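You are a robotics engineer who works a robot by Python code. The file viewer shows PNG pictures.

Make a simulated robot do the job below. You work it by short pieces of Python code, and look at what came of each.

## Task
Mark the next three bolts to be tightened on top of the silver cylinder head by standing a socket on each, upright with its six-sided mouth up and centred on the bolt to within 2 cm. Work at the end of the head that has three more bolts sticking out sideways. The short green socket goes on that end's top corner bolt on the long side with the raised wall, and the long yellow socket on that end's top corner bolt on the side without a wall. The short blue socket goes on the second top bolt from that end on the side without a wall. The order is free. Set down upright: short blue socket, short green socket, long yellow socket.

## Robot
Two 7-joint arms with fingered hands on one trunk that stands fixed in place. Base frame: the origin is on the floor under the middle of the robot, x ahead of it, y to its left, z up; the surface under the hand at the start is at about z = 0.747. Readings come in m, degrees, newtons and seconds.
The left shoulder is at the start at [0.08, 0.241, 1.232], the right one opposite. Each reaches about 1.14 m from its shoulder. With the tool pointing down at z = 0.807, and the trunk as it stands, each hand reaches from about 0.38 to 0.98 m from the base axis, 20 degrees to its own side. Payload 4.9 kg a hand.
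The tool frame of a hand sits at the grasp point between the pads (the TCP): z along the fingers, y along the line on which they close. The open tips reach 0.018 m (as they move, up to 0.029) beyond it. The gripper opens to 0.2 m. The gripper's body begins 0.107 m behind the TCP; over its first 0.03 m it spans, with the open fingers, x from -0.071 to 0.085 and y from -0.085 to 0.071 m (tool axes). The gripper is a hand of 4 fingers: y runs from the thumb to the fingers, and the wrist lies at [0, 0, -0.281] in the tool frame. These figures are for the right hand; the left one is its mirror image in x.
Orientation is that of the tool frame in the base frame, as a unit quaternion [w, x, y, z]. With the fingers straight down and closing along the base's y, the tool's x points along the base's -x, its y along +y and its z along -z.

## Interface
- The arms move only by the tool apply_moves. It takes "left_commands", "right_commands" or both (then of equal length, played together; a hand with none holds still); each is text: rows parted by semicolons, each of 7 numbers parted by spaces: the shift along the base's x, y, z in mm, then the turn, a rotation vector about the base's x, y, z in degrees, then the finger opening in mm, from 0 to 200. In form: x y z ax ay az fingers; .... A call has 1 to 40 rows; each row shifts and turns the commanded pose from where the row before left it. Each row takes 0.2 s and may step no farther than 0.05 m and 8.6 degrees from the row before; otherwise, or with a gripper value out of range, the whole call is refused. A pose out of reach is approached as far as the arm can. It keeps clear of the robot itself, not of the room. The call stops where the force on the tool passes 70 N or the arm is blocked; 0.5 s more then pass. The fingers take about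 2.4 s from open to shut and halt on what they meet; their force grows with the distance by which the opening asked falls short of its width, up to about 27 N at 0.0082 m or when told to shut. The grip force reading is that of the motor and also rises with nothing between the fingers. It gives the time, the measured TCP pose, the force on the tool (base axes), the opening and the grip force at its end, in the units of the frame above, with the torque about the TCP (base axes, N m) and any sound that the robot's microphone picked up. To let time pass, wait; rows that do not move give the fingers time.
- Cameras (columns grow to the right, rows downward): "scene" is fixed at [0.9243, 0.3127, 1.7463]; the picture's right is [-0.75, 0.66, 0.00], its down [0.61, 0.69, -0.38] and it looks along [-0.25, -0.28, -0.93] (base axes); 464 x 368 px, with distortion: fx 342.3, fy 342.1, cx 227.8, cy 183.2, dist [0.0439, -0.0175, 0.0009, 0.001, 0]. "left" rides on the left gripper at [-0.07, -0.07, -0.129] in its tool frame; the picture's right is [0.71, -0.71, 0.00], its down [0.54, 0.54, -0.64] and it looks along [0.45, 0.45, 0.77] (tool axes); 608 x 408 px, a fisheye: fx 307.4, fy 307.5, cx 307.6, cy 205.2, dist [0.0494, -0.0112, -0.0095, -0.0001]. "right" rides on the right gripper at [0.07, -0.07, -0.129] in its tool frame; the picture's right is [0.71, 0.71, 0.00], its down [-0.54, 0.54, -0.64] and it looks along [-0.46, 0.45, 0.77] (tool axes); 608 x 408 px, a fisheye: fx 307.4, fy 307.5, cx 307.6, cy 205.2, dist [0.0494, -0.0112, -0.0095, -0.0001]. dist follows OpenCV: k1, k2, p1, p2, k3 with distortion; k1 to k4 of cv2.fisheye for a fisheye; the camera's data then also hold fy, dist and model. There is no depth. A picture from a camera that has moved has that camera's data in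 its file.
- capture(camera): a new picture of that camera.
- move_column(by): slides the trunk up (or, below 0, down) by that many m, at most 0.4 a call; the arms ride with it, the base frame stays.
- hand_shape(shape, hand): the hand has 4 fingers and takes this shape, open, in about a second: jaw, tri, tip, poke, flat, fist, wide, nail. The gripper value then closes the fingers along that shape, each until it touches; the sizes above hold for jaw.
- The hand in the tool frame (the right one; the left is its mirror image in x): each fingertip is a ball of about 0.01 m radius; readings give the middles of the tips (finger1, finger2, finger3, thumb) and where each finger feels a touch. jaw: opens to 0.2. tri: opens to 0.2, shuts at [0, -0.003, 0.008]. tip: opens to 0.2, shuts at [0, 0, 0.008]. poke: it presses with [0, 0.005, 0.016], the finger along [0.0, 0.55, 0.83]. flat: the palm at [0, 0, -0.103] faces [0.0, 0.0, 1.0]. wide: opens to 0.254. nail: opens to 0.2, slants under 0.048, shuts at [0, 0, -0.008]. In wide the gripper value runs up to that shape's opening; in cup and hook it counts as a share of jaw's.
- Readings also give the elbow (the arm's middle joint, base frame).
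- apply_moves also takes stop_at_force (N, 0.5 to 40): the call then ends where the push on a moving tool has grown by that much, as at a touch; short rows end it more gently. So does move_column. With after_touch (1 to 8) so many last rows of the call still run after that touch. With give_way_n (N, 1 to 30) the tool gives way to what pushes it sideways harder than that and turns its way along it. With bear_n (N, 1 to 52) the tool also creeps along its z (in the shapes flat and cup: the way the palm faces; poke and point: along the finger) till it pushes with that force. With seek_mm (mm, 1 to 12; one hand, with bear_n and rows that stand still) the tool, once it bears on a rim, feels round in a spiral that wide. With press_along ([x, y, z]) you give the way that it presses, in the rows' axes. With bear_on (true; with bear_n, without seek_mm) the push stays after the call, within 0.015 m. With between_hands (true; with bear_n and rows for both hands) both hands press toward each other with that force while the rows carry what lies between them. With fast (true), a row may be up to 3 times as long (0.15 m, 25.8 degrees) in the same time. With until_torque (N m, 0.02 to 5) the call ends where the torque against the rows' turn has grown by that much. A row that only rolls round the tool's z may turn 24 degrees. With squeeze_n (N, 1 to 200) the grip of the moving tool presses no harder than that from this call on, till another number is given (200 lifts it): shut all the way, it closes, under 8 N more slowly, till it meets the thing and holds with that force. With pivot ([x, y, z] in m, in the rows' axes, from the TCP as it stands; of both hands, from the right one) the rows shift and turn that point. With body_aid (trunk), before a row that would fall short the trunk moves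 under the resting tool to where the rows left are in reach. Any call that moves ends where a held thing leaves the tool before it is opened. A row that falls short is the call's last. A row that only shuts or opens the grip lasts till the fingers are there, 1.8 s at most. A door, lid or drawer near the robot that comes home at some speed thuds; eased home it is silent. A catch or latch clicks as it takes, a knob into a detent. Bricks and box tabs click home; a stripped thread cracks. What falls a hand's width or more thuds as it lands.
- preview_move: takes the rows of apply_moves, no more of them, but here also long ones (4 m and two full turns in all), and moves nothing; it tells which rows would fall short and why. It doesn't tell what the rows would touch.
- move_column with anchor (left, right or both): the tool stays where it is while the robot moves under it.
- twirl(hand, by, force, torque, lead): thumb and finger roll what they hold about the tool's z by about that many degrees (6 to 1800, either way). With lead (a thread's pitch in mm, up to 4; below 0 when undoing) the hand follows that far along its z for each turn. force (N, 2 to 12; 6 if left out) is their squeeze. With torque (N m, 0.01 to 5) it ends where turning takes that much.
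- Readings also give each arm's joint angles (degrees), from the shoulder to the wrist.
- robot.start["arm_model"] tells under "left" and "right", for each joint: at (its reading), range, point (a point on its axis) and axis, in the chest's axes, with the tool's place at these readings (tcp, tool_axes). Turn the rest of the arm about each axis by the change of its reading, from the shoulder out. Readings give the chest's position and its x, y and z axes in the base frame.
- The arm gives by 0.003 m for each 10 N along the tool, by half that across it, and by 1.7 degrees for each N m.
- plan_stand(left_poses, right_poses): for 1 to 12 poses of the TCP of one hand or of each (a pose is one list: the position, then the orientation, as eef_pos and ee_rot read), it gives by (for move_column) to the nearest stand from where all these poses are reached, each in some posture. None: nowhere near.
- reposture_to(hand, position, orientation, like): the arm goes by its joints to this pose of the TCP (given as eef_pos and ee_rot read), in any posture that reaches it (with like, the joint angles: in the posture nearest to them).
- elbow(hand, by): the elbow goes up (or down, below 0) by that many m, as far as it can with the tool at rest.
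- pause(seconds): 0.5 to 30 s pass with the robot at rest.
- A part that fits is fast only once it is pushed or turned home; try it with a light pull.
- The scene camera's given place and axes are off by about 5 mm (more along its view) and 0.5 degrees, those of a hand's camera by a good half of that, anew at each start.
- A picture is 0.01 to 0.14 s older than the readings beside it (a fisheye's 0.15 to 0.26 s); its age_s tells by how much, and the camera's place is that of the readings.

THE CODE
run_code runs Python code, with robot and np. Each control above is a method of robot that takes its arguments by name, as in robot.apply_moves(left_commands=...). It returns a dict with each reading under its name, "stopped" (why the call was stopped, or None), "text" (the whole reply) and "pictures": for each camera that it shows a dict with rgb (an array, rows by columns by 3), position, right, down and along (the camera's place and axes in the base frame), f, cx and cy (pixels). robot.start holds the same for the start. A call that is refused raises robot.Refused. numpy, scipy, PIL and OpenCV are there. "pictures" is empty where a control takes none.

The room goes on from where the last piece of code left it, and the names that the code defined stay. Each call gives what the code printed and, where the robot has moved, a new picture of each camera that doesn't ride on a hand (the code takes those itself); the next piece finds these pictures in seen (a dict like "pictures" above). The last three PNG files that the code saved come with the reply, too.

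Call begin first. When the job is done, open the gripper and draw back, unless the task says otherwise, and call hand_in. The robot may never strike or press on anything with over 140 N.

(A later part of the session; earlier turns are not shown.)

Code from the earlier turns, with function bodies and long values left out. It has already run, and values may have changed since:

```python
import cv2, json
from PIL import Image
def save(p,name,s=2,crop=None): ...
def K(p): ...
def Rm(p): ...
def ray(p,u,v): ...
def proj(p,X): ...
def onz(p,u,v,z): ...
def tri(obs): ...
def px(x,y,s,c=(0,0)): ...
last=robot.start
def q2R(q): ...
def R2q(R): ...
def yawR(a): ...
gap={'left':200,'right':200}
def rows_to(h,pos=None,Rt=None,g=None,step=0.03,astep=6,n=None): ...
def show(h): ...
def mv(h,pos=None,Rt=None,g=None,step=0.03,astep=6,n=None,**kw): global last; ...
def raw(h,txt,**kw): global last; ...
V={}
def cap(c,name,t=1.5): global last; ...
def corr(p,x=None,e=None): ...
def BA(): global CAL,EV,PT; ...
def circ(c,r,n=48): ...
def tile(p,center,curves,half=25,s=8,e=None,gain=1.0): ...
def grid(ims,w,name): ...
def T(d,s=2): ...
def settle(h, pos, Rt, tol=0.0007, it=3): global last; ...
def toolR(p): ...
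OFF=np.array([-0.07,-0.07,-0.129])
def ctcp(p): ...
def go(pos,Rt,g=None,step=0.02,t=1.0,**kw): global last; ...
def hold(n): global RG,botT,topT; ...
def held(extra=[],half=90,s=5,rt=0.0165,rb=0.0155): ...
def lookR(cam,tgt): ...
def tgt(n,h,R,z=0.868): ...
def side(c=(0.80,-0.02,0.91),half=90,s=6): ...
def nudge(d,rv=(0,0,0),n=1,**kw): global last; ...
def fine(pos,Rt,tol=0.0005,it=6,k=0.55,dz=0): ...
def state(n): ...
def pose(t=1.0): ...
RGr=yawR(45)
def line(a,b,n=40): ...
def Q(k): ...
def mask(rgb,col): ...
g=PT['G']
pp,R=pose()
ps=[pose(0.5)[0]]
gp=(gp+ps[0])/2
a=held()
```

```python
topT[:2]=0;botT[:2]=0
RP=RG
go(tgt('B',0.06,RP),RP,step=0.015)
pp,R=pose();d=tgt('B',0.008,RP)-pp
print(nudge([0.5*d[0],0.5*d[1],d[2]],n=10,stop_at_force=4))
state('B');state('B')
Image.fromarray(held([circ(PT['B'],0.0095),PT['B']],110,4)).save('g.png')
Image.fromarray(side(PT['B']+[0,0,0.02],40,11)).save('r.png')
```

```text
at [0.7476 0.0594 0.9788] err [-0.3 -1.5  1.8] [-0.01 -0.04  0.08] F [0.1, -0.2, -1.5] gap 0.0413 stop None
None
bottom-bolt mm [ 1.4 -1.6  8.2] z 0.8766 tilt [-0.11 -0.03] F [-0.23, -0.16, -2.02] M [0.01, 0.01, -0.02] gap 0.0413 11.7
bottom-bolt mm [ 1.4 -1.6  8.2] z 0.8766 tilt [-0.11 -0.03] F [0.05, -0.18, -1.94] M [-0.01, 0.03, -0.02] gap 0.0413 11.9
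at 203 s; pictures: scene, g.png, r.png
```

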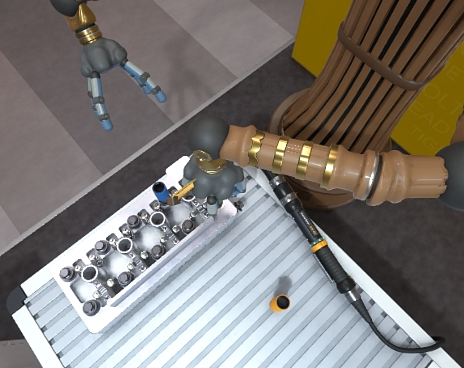

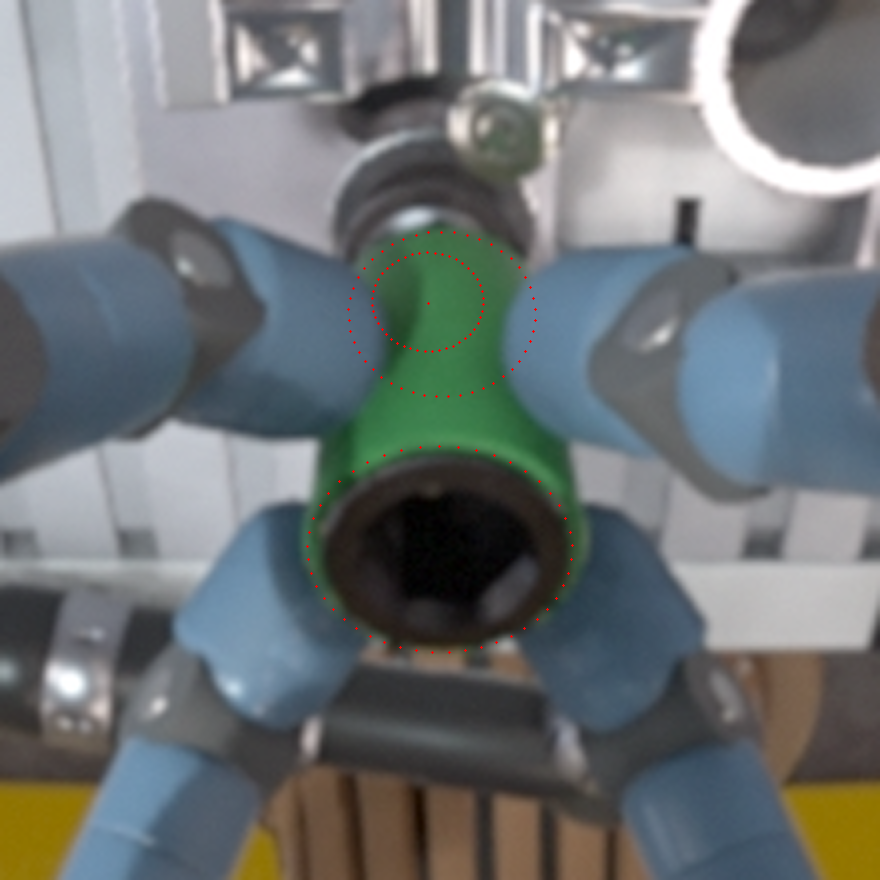

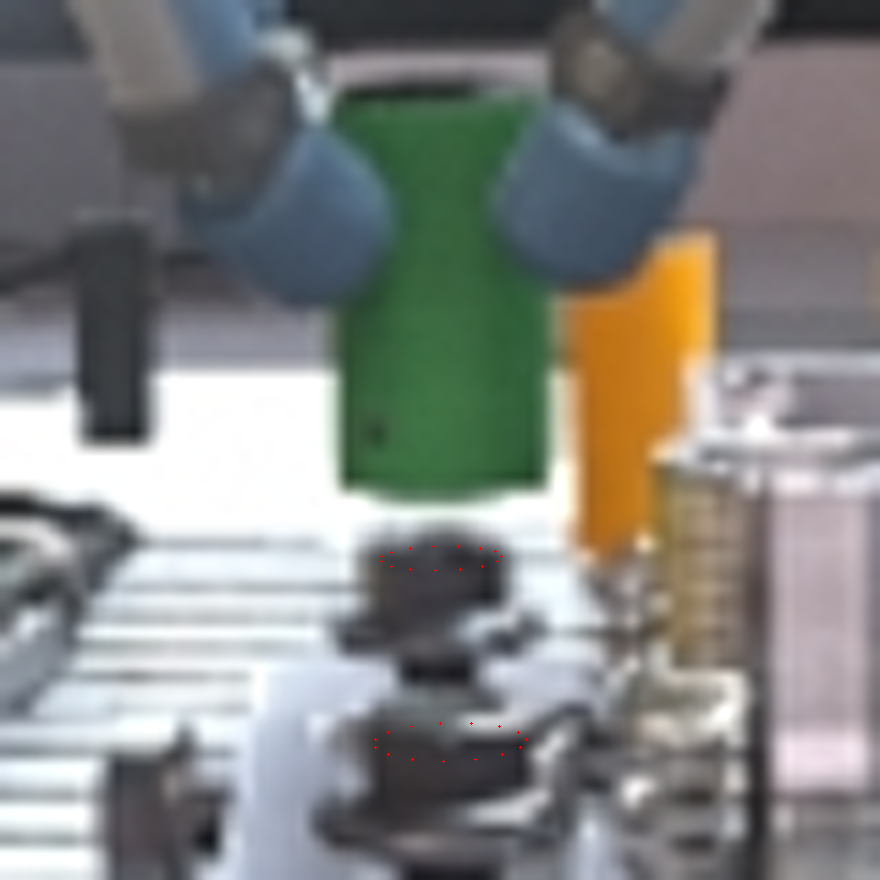

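```python
nudge([-0.0012,0.0015,-0.002],n=2)
state('B')
Image.fromarray(held([circ(PT['B'],0.0095),PT['B']],110,4)).save('g.png')
Image.fromarray(side(PT['B']+[0,0,0.02],40,11)).save('r.png')
```

```text
bottom-bolt mm [-1.6  1.6  7.1] z 0.8755 tilt [-0.05 -0.11] F [0.17, 0.06, -1.78] M [0.01, 0.0, 0.02] gap 0.0415 11.9
at 204 s; pictures: scene, g.png, r.png
```

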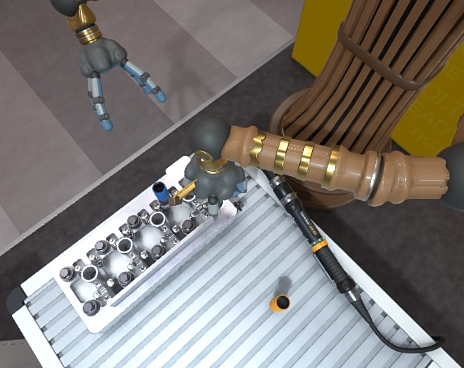

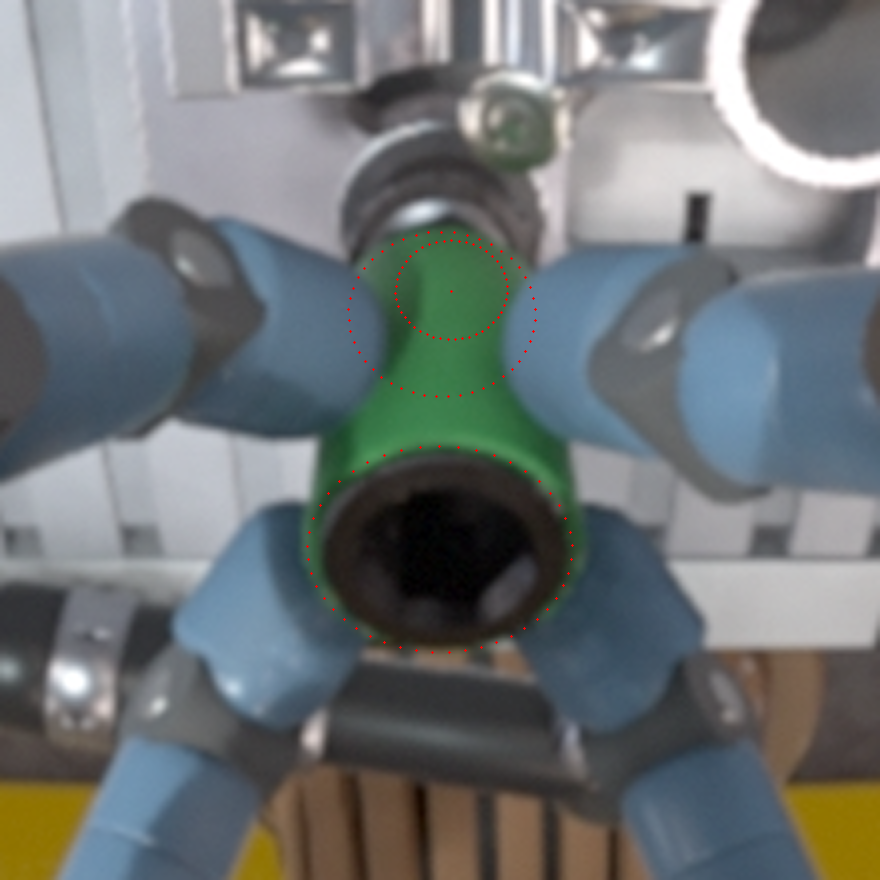

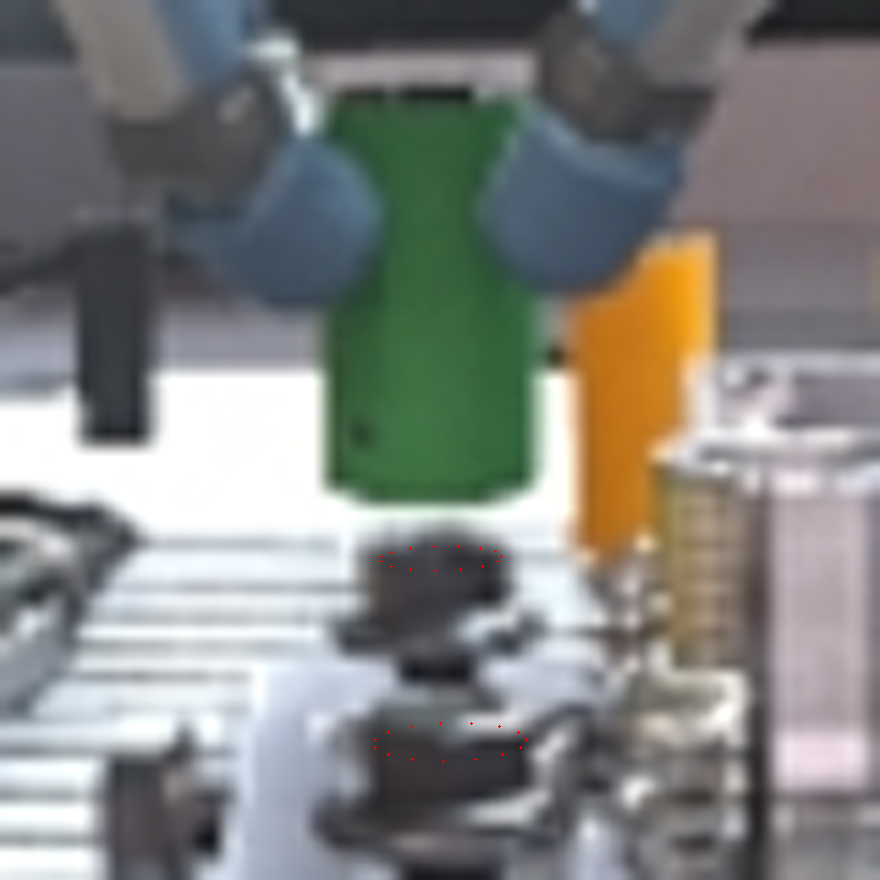

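```python
print(nudge([0.0004,0,-0.012],n=17,stop_at_force=2.5))
state('B')
Image.fromarray(held([circ(PT['B'],0.0095),PT['B']],110,4)).save('g.png')
Image.fromarray(side(PT['B']+[0,0,0.02],40,11)).save('r.png')
```

```text
stopped in row 15 (left hand): the force on the tool changed by as much as was asked; the commanded pose now lies on the row's line, as far along as the tool got
bottom-bolt mm [-0.1  0.4 -0.8] z 0.8676 tilt [-0.13 -0.01] F [0.3, -0.07, -0.44] M [0.0, 0.04, -0.01] gap 0.0416 12.1
at 209 s; pictures: scene, g.png, r.png
```

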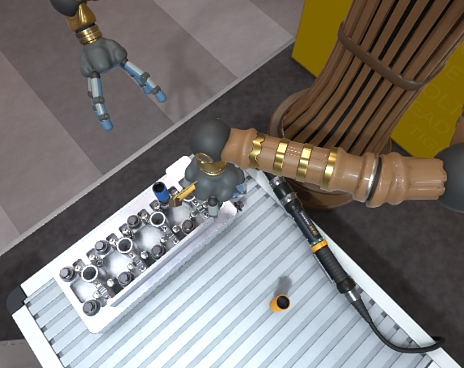

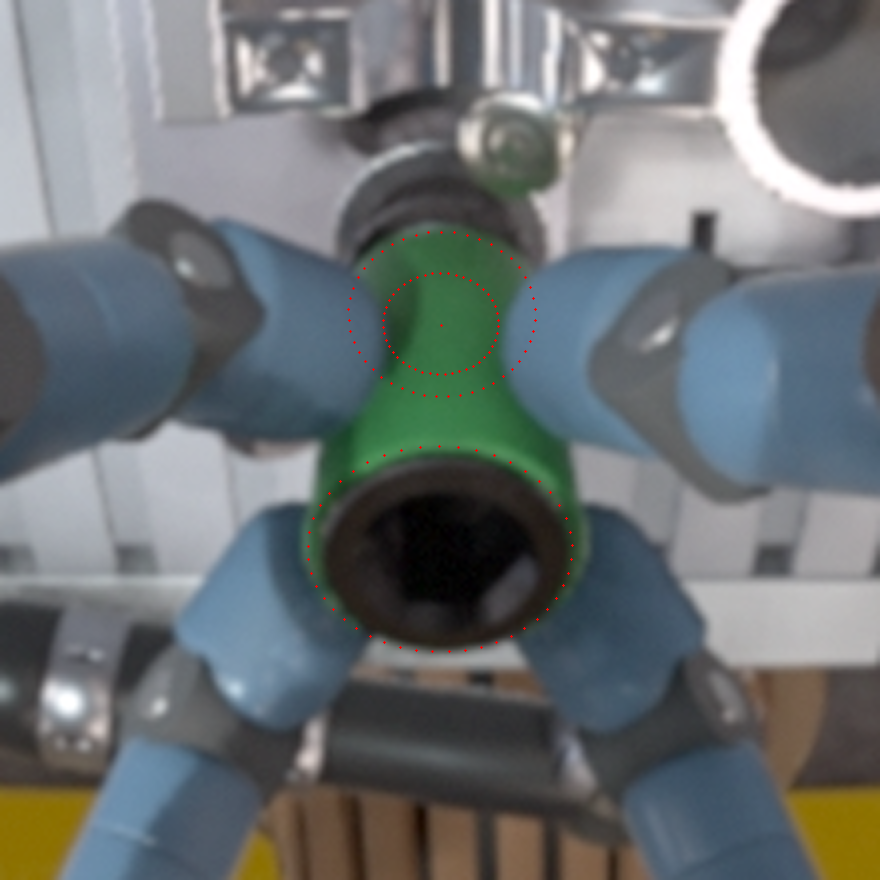

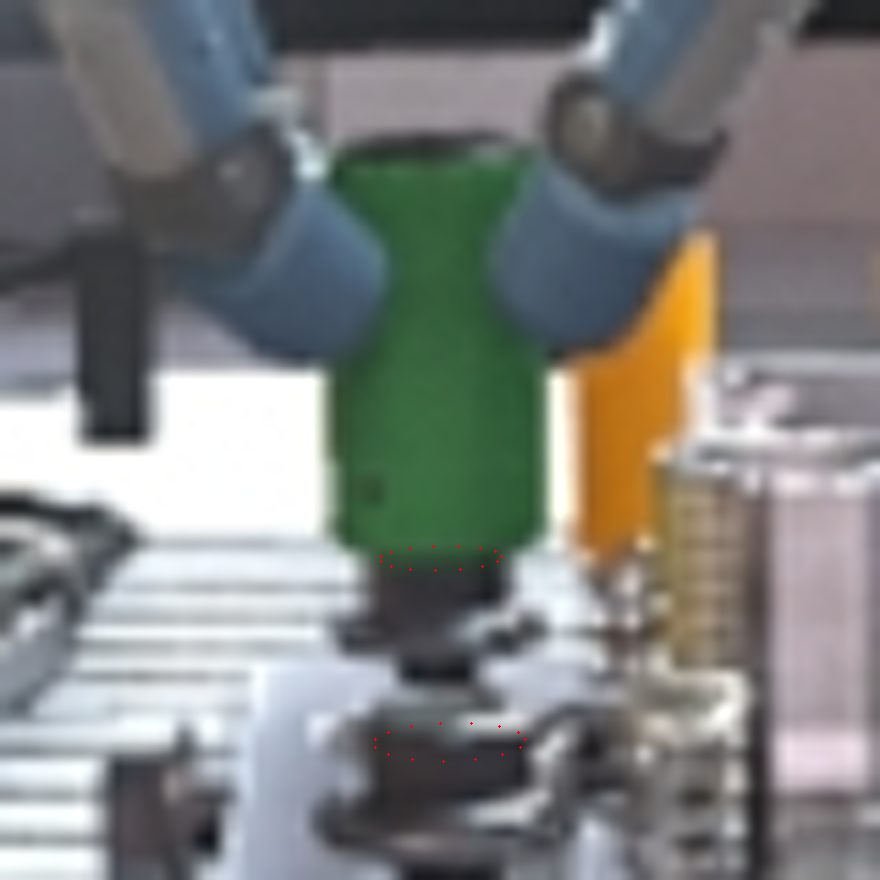

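```python
raw('left','0 0 0 0 0 0 0;0 0 0 0 0 0 0;0 0 0 0 0 0 0',squeeze_n=5)
raw('left',';'.join('0 0 0 0 0 0 %g'%g for g in [28,31.5,35,38.5,42,46,50,55,60]))
gap['left']=60
state('B');print(last.get('left_touch'))
Image.fromarray(held([circ(PT['B'],0.0095),PT['B']],110,4)).save('g.png')
Image.fromarray(side(PT['B']+[0,0,0.02],40,11)).save('r.png')
```

```text
left pos [0.7467 0.0589 0.9215] rot [ 0.12 -0.12 44.77] F [-0.4, 0.7, 1.5] M [-0.03, 0.02, 0.0] gap 0.0424 grip 5.1 stop None
left pos [0.7468 0.0587 0.9213] rot [ 0.12 -0.12 44.77] F [0.7, -1.0, 0.8] M [-0.01, 0.02, 0.02] gap 0.0595 grip 0.1 stop None
bottom-bolt mm [-0.1  0.4 -0.7] z 0.8677 tilt [-0.12 -0.02] F [0.01, 0.02, 0.1] M [-0.01, -0.02, 0.0] gap 0.0595 0.0
None
at 213 s; pictures: scene, g.png, r.png
```

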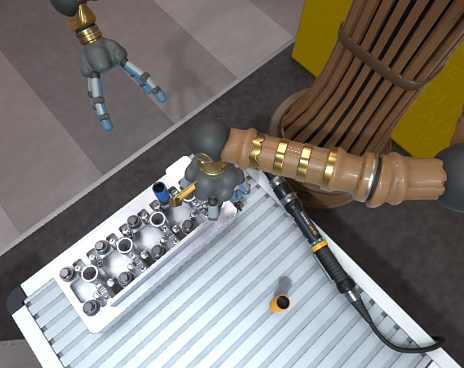

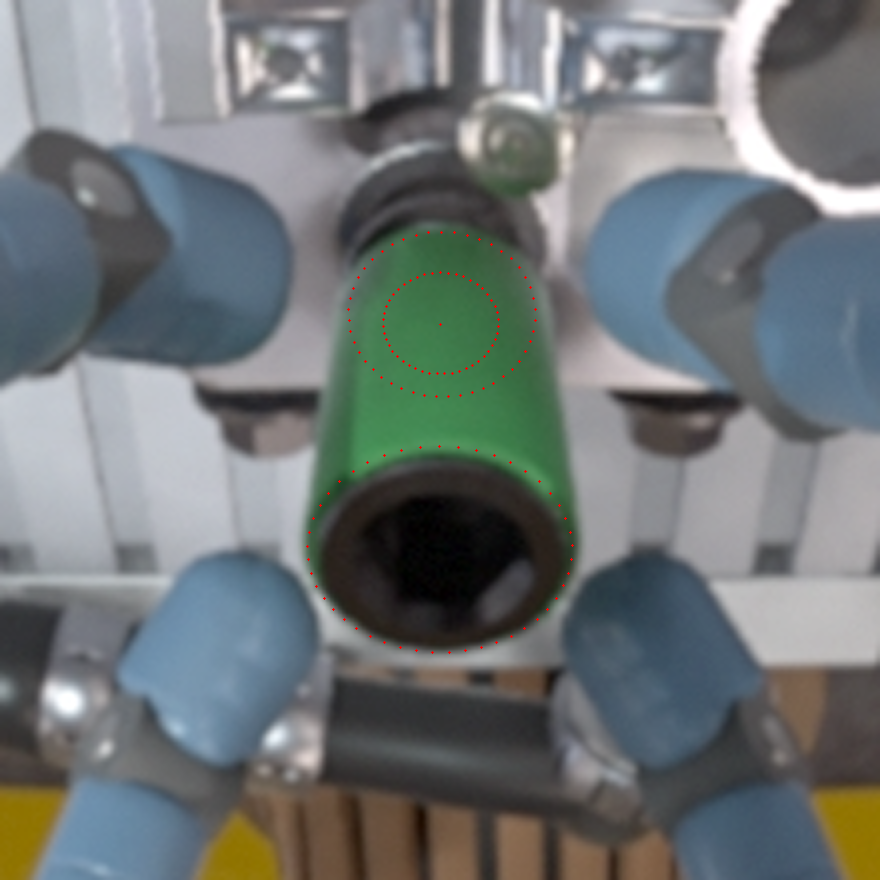

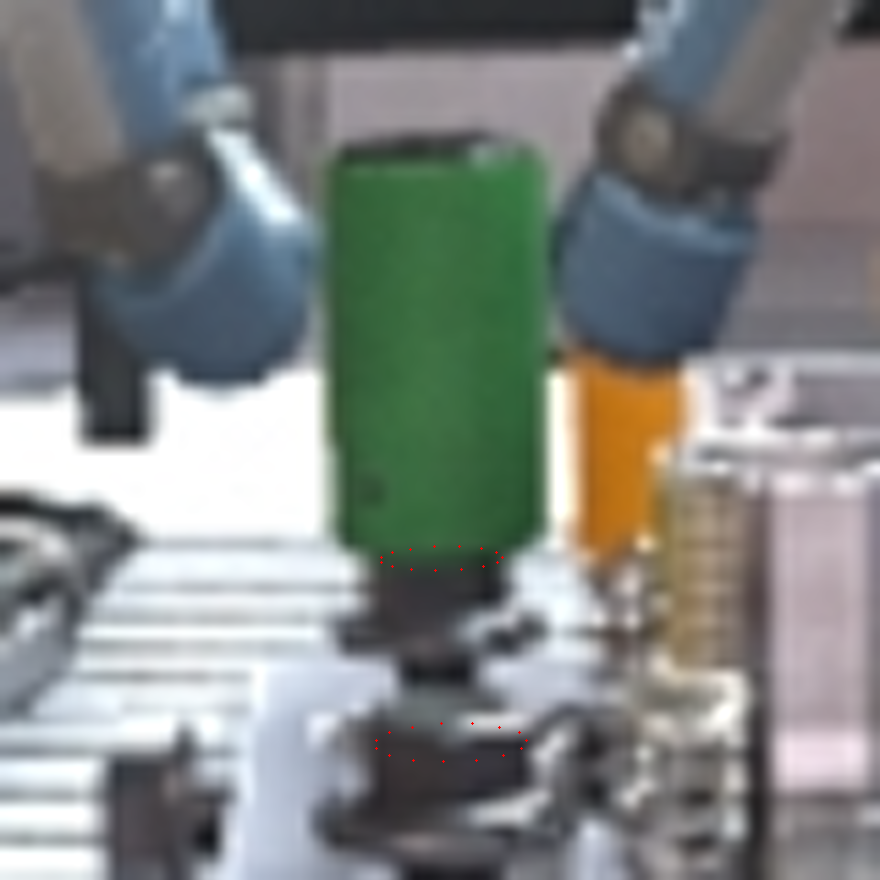

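```python
raw('left','0 0 2 0 0 0 65;0 0 4 0 0 0 70;'+';'.join(['0 0 10 0 0 0 70']*9));gap['left']=70
y=PT['Y'];RY=yawR(45)
go([y[0],y[1],1.0],RY,g=60)
go([y[0],y[1],0.925],RY,stop_at_force=4)
V['L16']=V['cur']
grid([tile(V['cur'],y-[0,0,0.03],[circ(y,0.0165),circ(np.r_[y[:2],0.747],0.0155),y],80,6,None,1.3)],1,'g.png')
Image.fromarray(side()).save('r.png')
```

```text
left pos [0.7466 0.059  1.0163] rot [ 0.12 -0.12 44.77] F [-0.7, -0.1, 0.4] M [-0.01, -0.02, -0.02] gap 0.0695 grip 0.0 stop None
at [0.8037 0.3588 1.0003] err [-3.4  0.9 -0.3] [ 0.15 -0.05  0.17] F [0.0, -1.0, 0.0] gap 0.0598 stop None
at [0.7982 0.3607 0.926 ] err [ 2.2 -1.  -1. ] [ 0.09 -0.23 -0.27] F [0.3, 0.0, -0.2] gap 0.0599 stop None
at 226 s; pictures: scene, g.png, r.png
```

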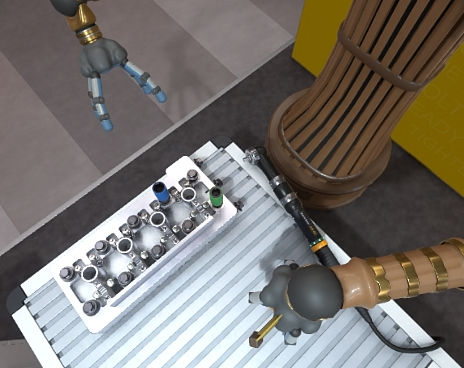

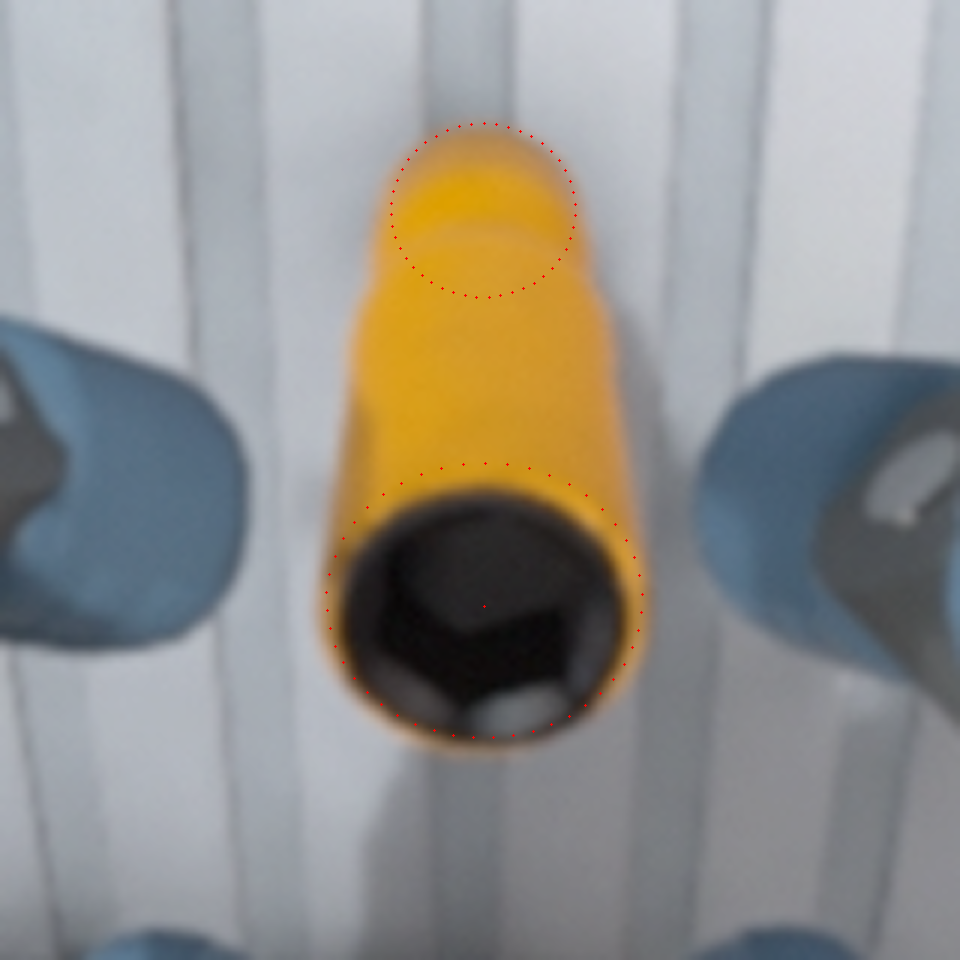

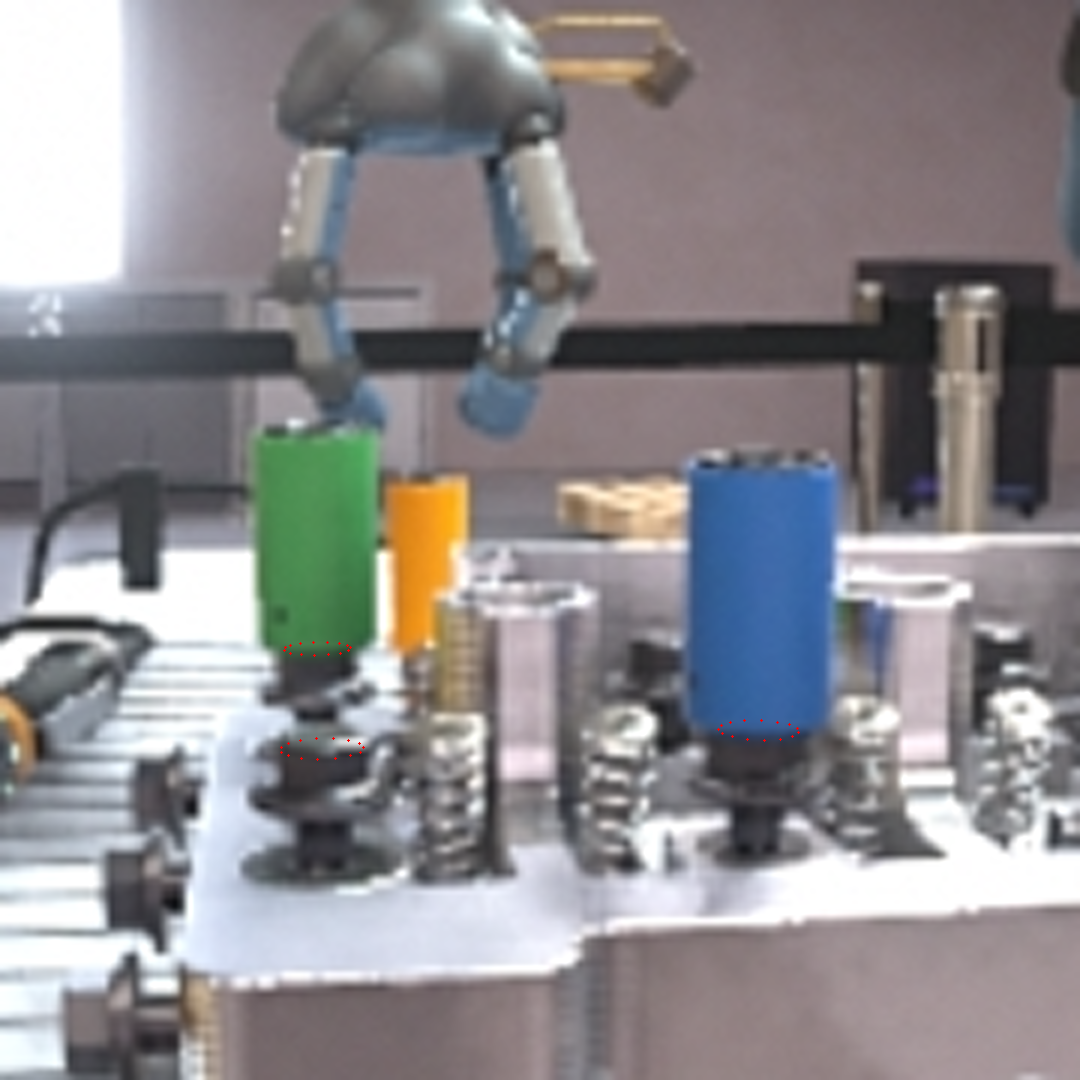

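```python
PT['Y']=np.array([0.7996,0.3597,0.885]);y=PT['Y']
print(nudge([0.0008,-0.0006,0.862-0.926],n=12,stop_at_force=3))
pp,R=pose();print(pp-y,np.degrees((R*RY.inv()).as_rotvec()),last['left_mean force'])
def tipsmid(p):
    R=toolR(p);t=p['position']-R.apply(OFF);return t,R
t,R=tipsmid(V['cur'])
c=t+R.apply([0,0,pp[2]-0.885])
grid([tile(V['cur'],y-[0,0,0.03],[circ(c,0.015),c,circ(np.r_[y[:2],0.747],0.0155)],100,5,None,1.3)],1,'g.png')
Image.fromarray(side((0.8,0.36,0.87),30,14)).save('r.png')
```

```text
None
[ 0.0002  0.0009 -0.0238] [-0.037   0.1719  0.2003] [0.33, -0.12, 0.23]
at 230 s; pictures: scene, g.png, r.png
```

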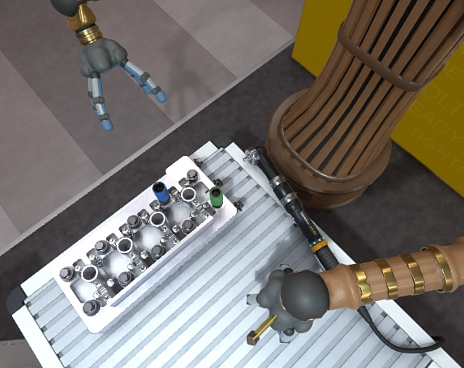

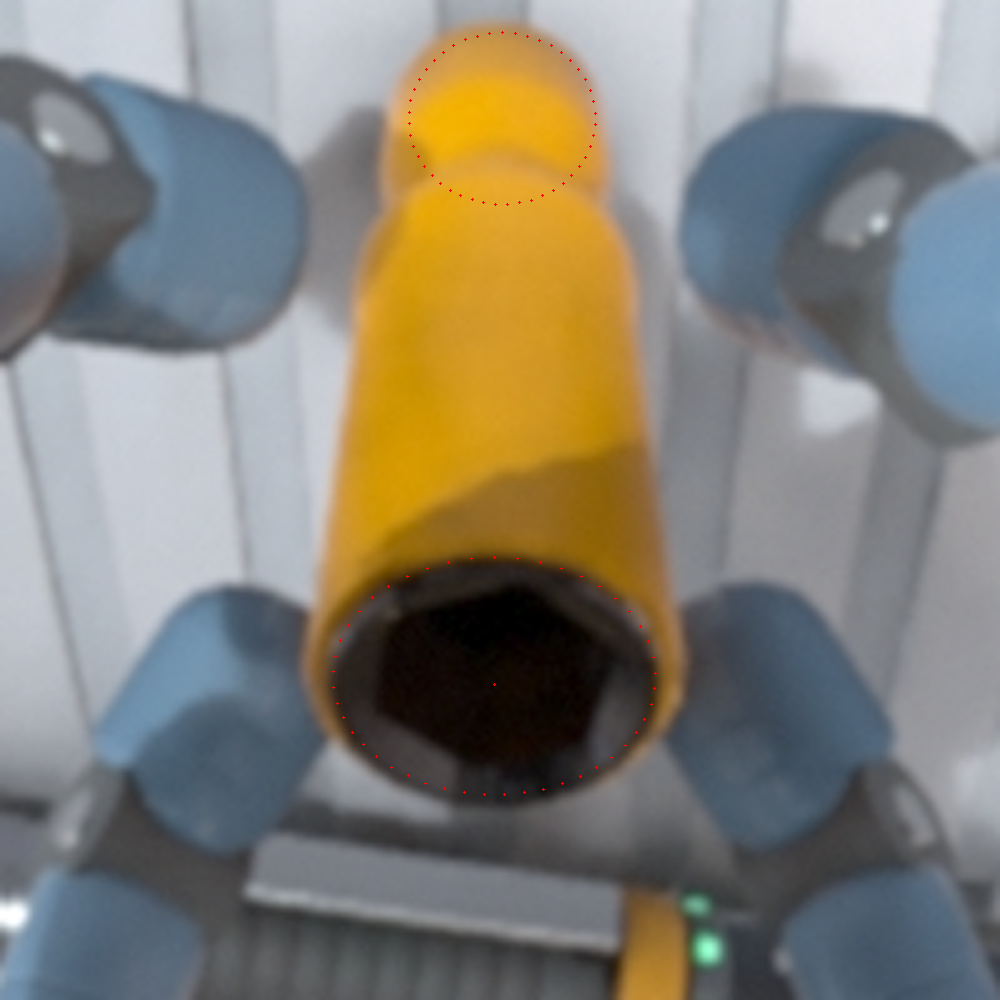

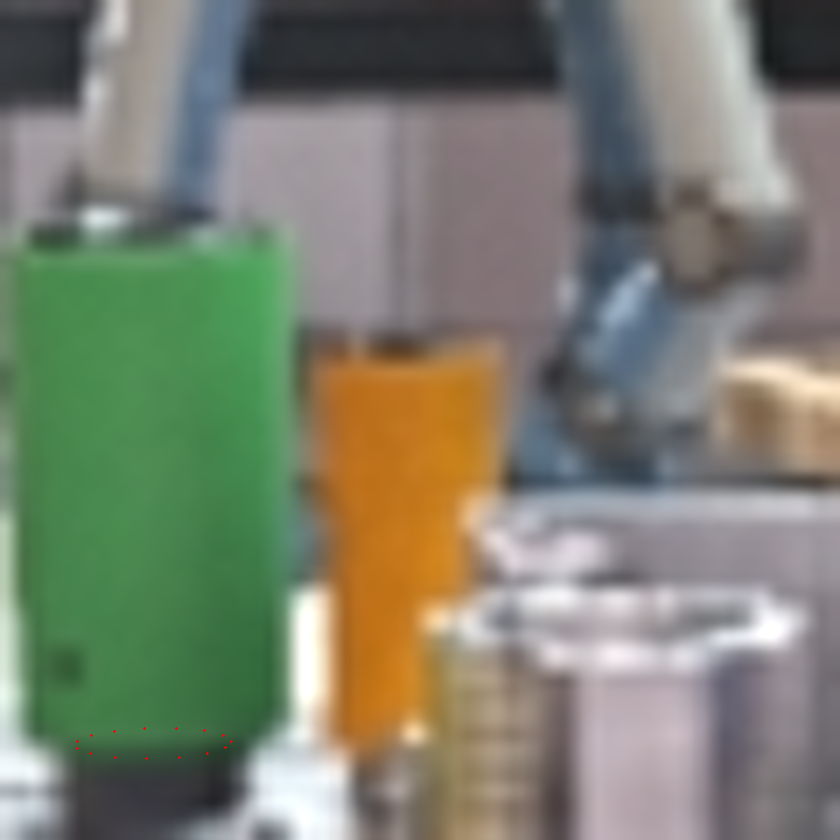

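```python
V['preY']=V['cur'];p0=pp
raw('left',';'.join('0 0 0 0 0 0 %d'%g for g in [55,50,45,41,38,35,32,29,26,22,0]),squeeze_n=15)
gap['left']=0
gp,gR=pose();gp=(gp+p0)/2;hold('Y');print(last.get('left_touch'),last['left_mean force'])
a=held(half=110,s=4)
raw('left',';'.join(['0 0 3 0 0 0 0']*4+['0 0 6 0 0 0 0']*3))
pose();grid([a,held(half=110,s=4)],2,'g.png');print(last['left_mean force'],last['left_touch'])
```

```text
left pos [0.7994 0.3609 0.8616] rot [ 0.12  0.12 45.18] F [0.2, 0.4, 1.0] M [-0.01, -0.03, 0.02] gap 0.0428 grip 14.8 stop None
[ 0.0008 -0.0005 -0.0239] [ 0.0004 -0.0008  0.1141]
[[-0.0184, -0.0012, 0.0052], [-0.0003, 0.017, 0.0043], [0.0164, 0.001, 0.0048], [-0.0007, -0.0181, 0.0057]] [-0.34, 0.26, 0.04]
left pos [0.8    0.3596 0.8906] rot [ 0.12  0.12 45.18] F [0.4, 0.0, -2.5] M [-0.03, 0.03, 0.02] gap 0.0418 grip 15.1 stop None
[-0.2, -0.12, -3.33] [[-0.0178, -0.002, 0.0055], [-0.0003, 0.0166, 0.0045], [0.0168, 0.0013, 0.0049], [-0.0009, -0.0178, 0.0062]]
at 238 s; pictures: scene, g.png
```

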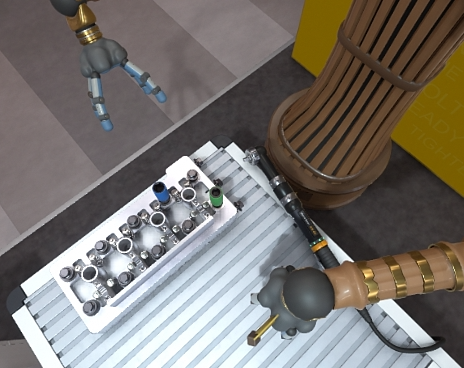

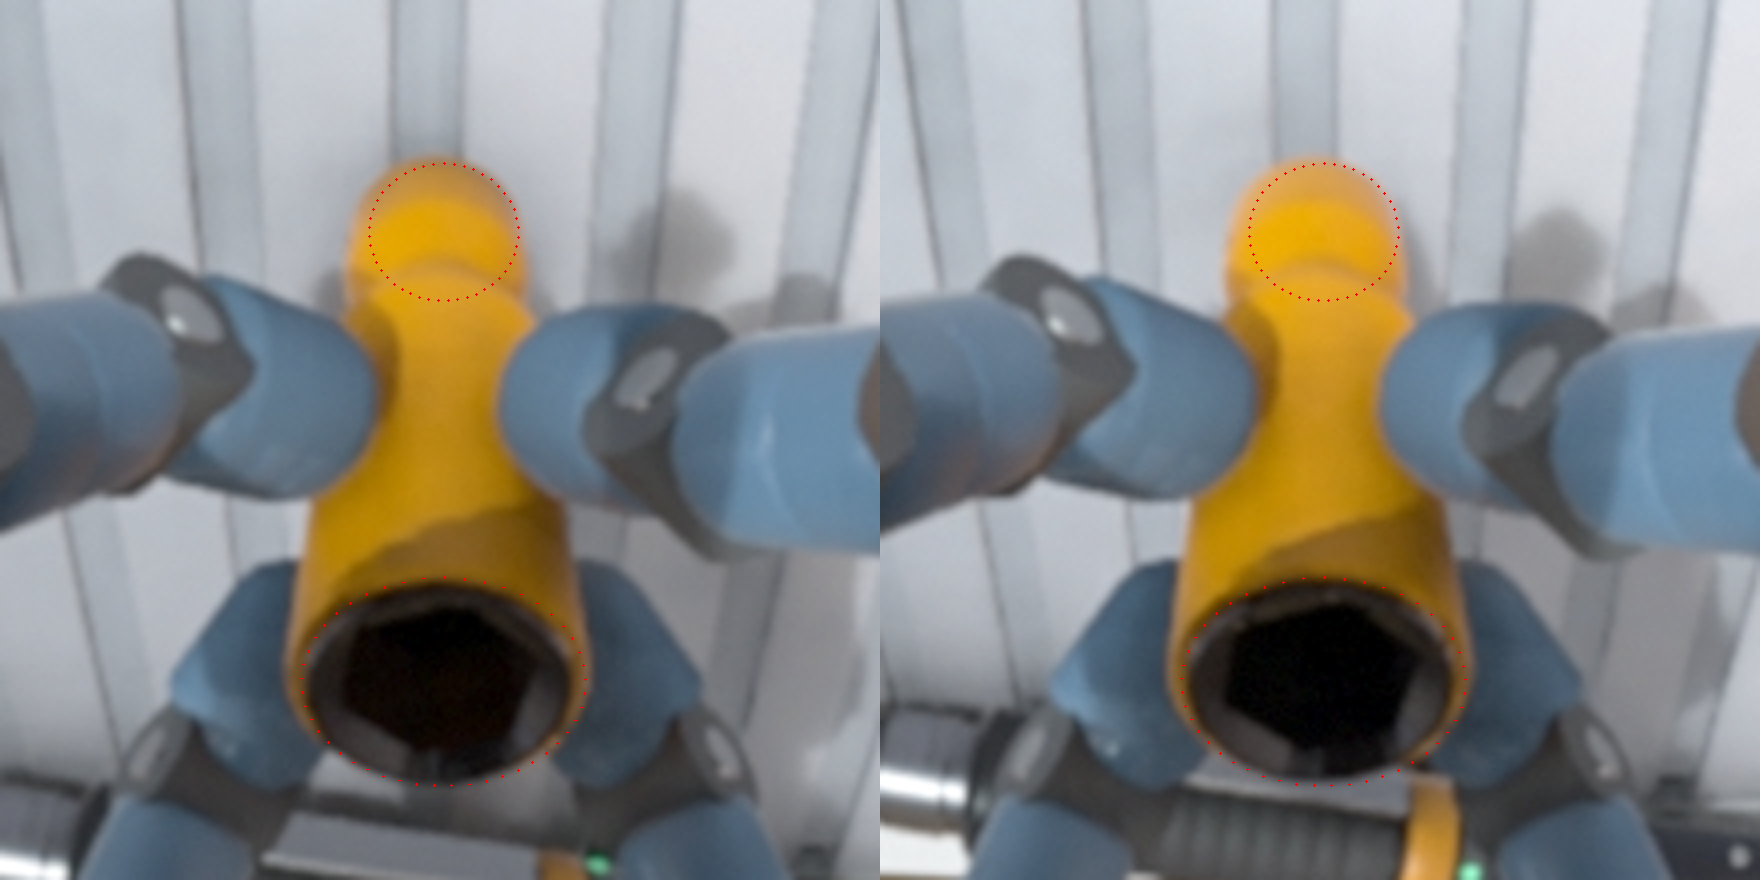

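```python
topT[:2]=0;botT[:2]=0;RP=RG
nudge([0,0,0.20],n=14)
pp,R=pose();print(pp,last['left_mean force'])
go(tgt('A',0.11,RP),RP,step=0.015)
a=held([circ(PT['A'],0.0095),PT['A']],110,4)
pp,R=pose();d=tgt('A',0.02,RP)-pp
print(nudge([0.5*d[0],0.5*d[1],d[2]],n=16,stop_at_force=4))
state('A')
grid([a,held([circ(PT['A'],0.0095),PT['A']],110,4)],2,'g.png')
Image.fromarray(side(PT['A']+[0,0,0.06],75,7)).save('r.png')
```

```text
[0.7991 0.36   1.0922] [0.12, 0.07, -3.61]
at [ 0.7501 -0.0487  1.0909] err [-2.7 -1.3  1.2] [-0.04  0.09 -0.01] F [-0.9, 0.2, -3.6] gap 0.0414 stop None
None
bottom-bolt mm [-0.1 -0.8 22.3] z 0.8891 tilt [0.16 0.06] F [-0.48, 0.01, -3.26] M [0.0, 0.04, -0.02] gap 0.0415 14.7
at 256 s; pictures: scene, g.png, r.png
```

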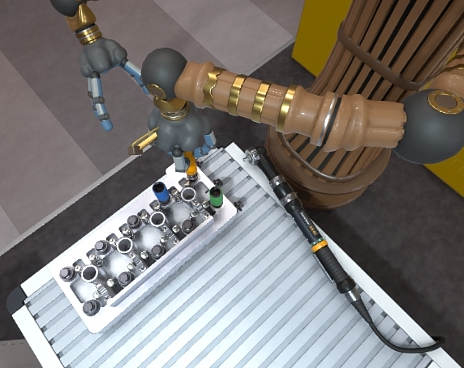

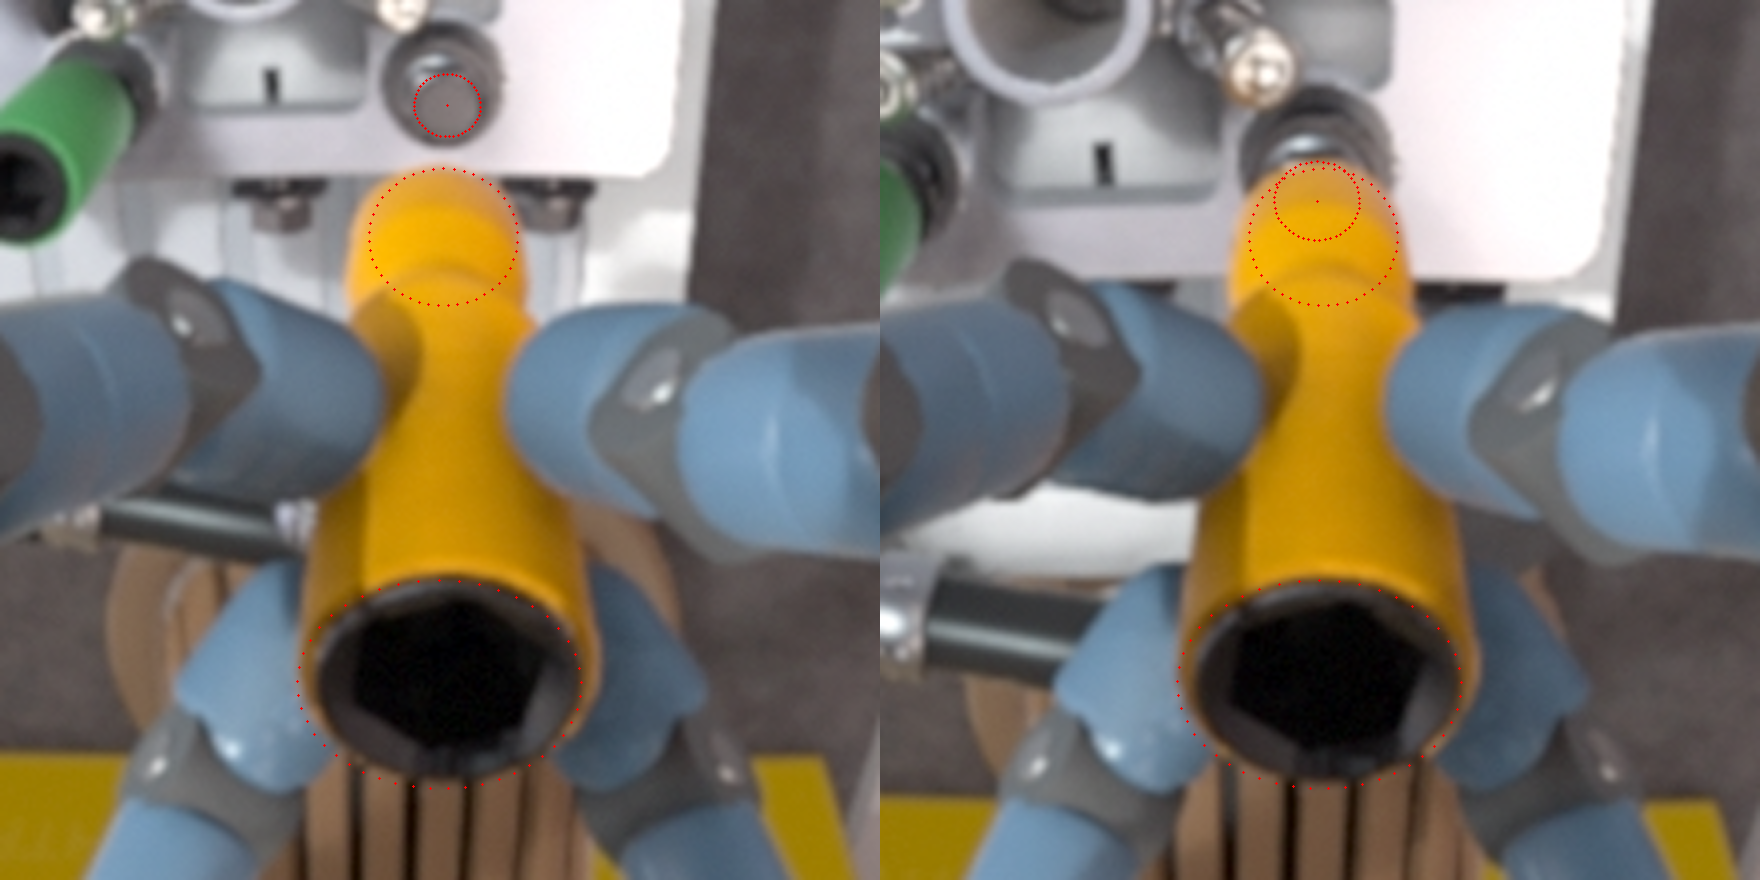

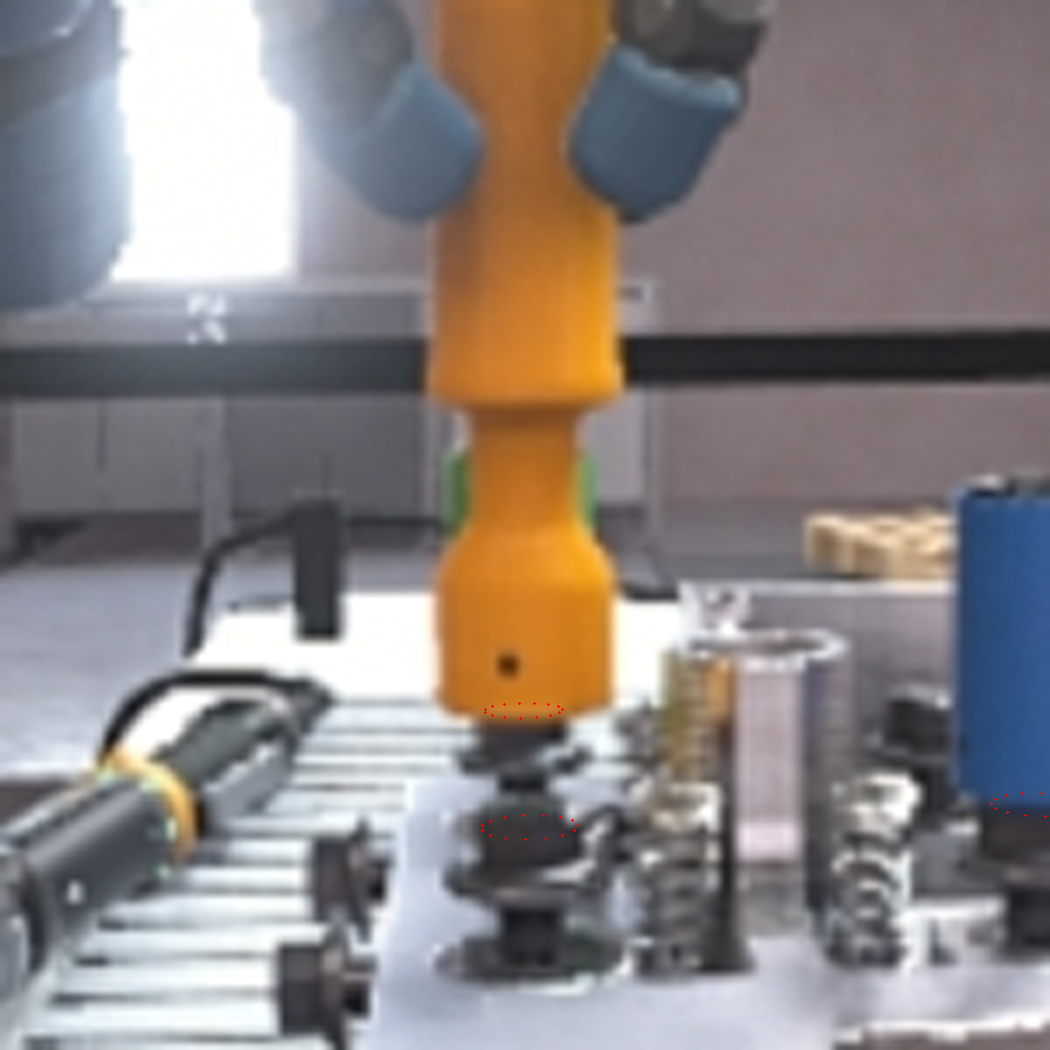

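```python
print(nudge([0.0004,0.0004,-0.016],n=6,stop_at_force=3))
state('A')
def both():
    Image.fromarray(tile(V['cur'],PT['A'],[circ(PT['A'],0.0095),PT['A']],45,10,None,1.4)).save('g.png')
    Image.fromarray(side(PT['A']+[0,0,0.02],45,10)).save('r.png')
both()
```

```text
None
bottom-bolt mm [-0.6  1.1  4.7] z 0.8715 tilt [0.18 0.05] F [-0.19, 0.01, -3.3] M [0.02, 0.01, -0.01] gap 0.0417 15.2
at 259 s; pictures: scene, g.png, r.png
```

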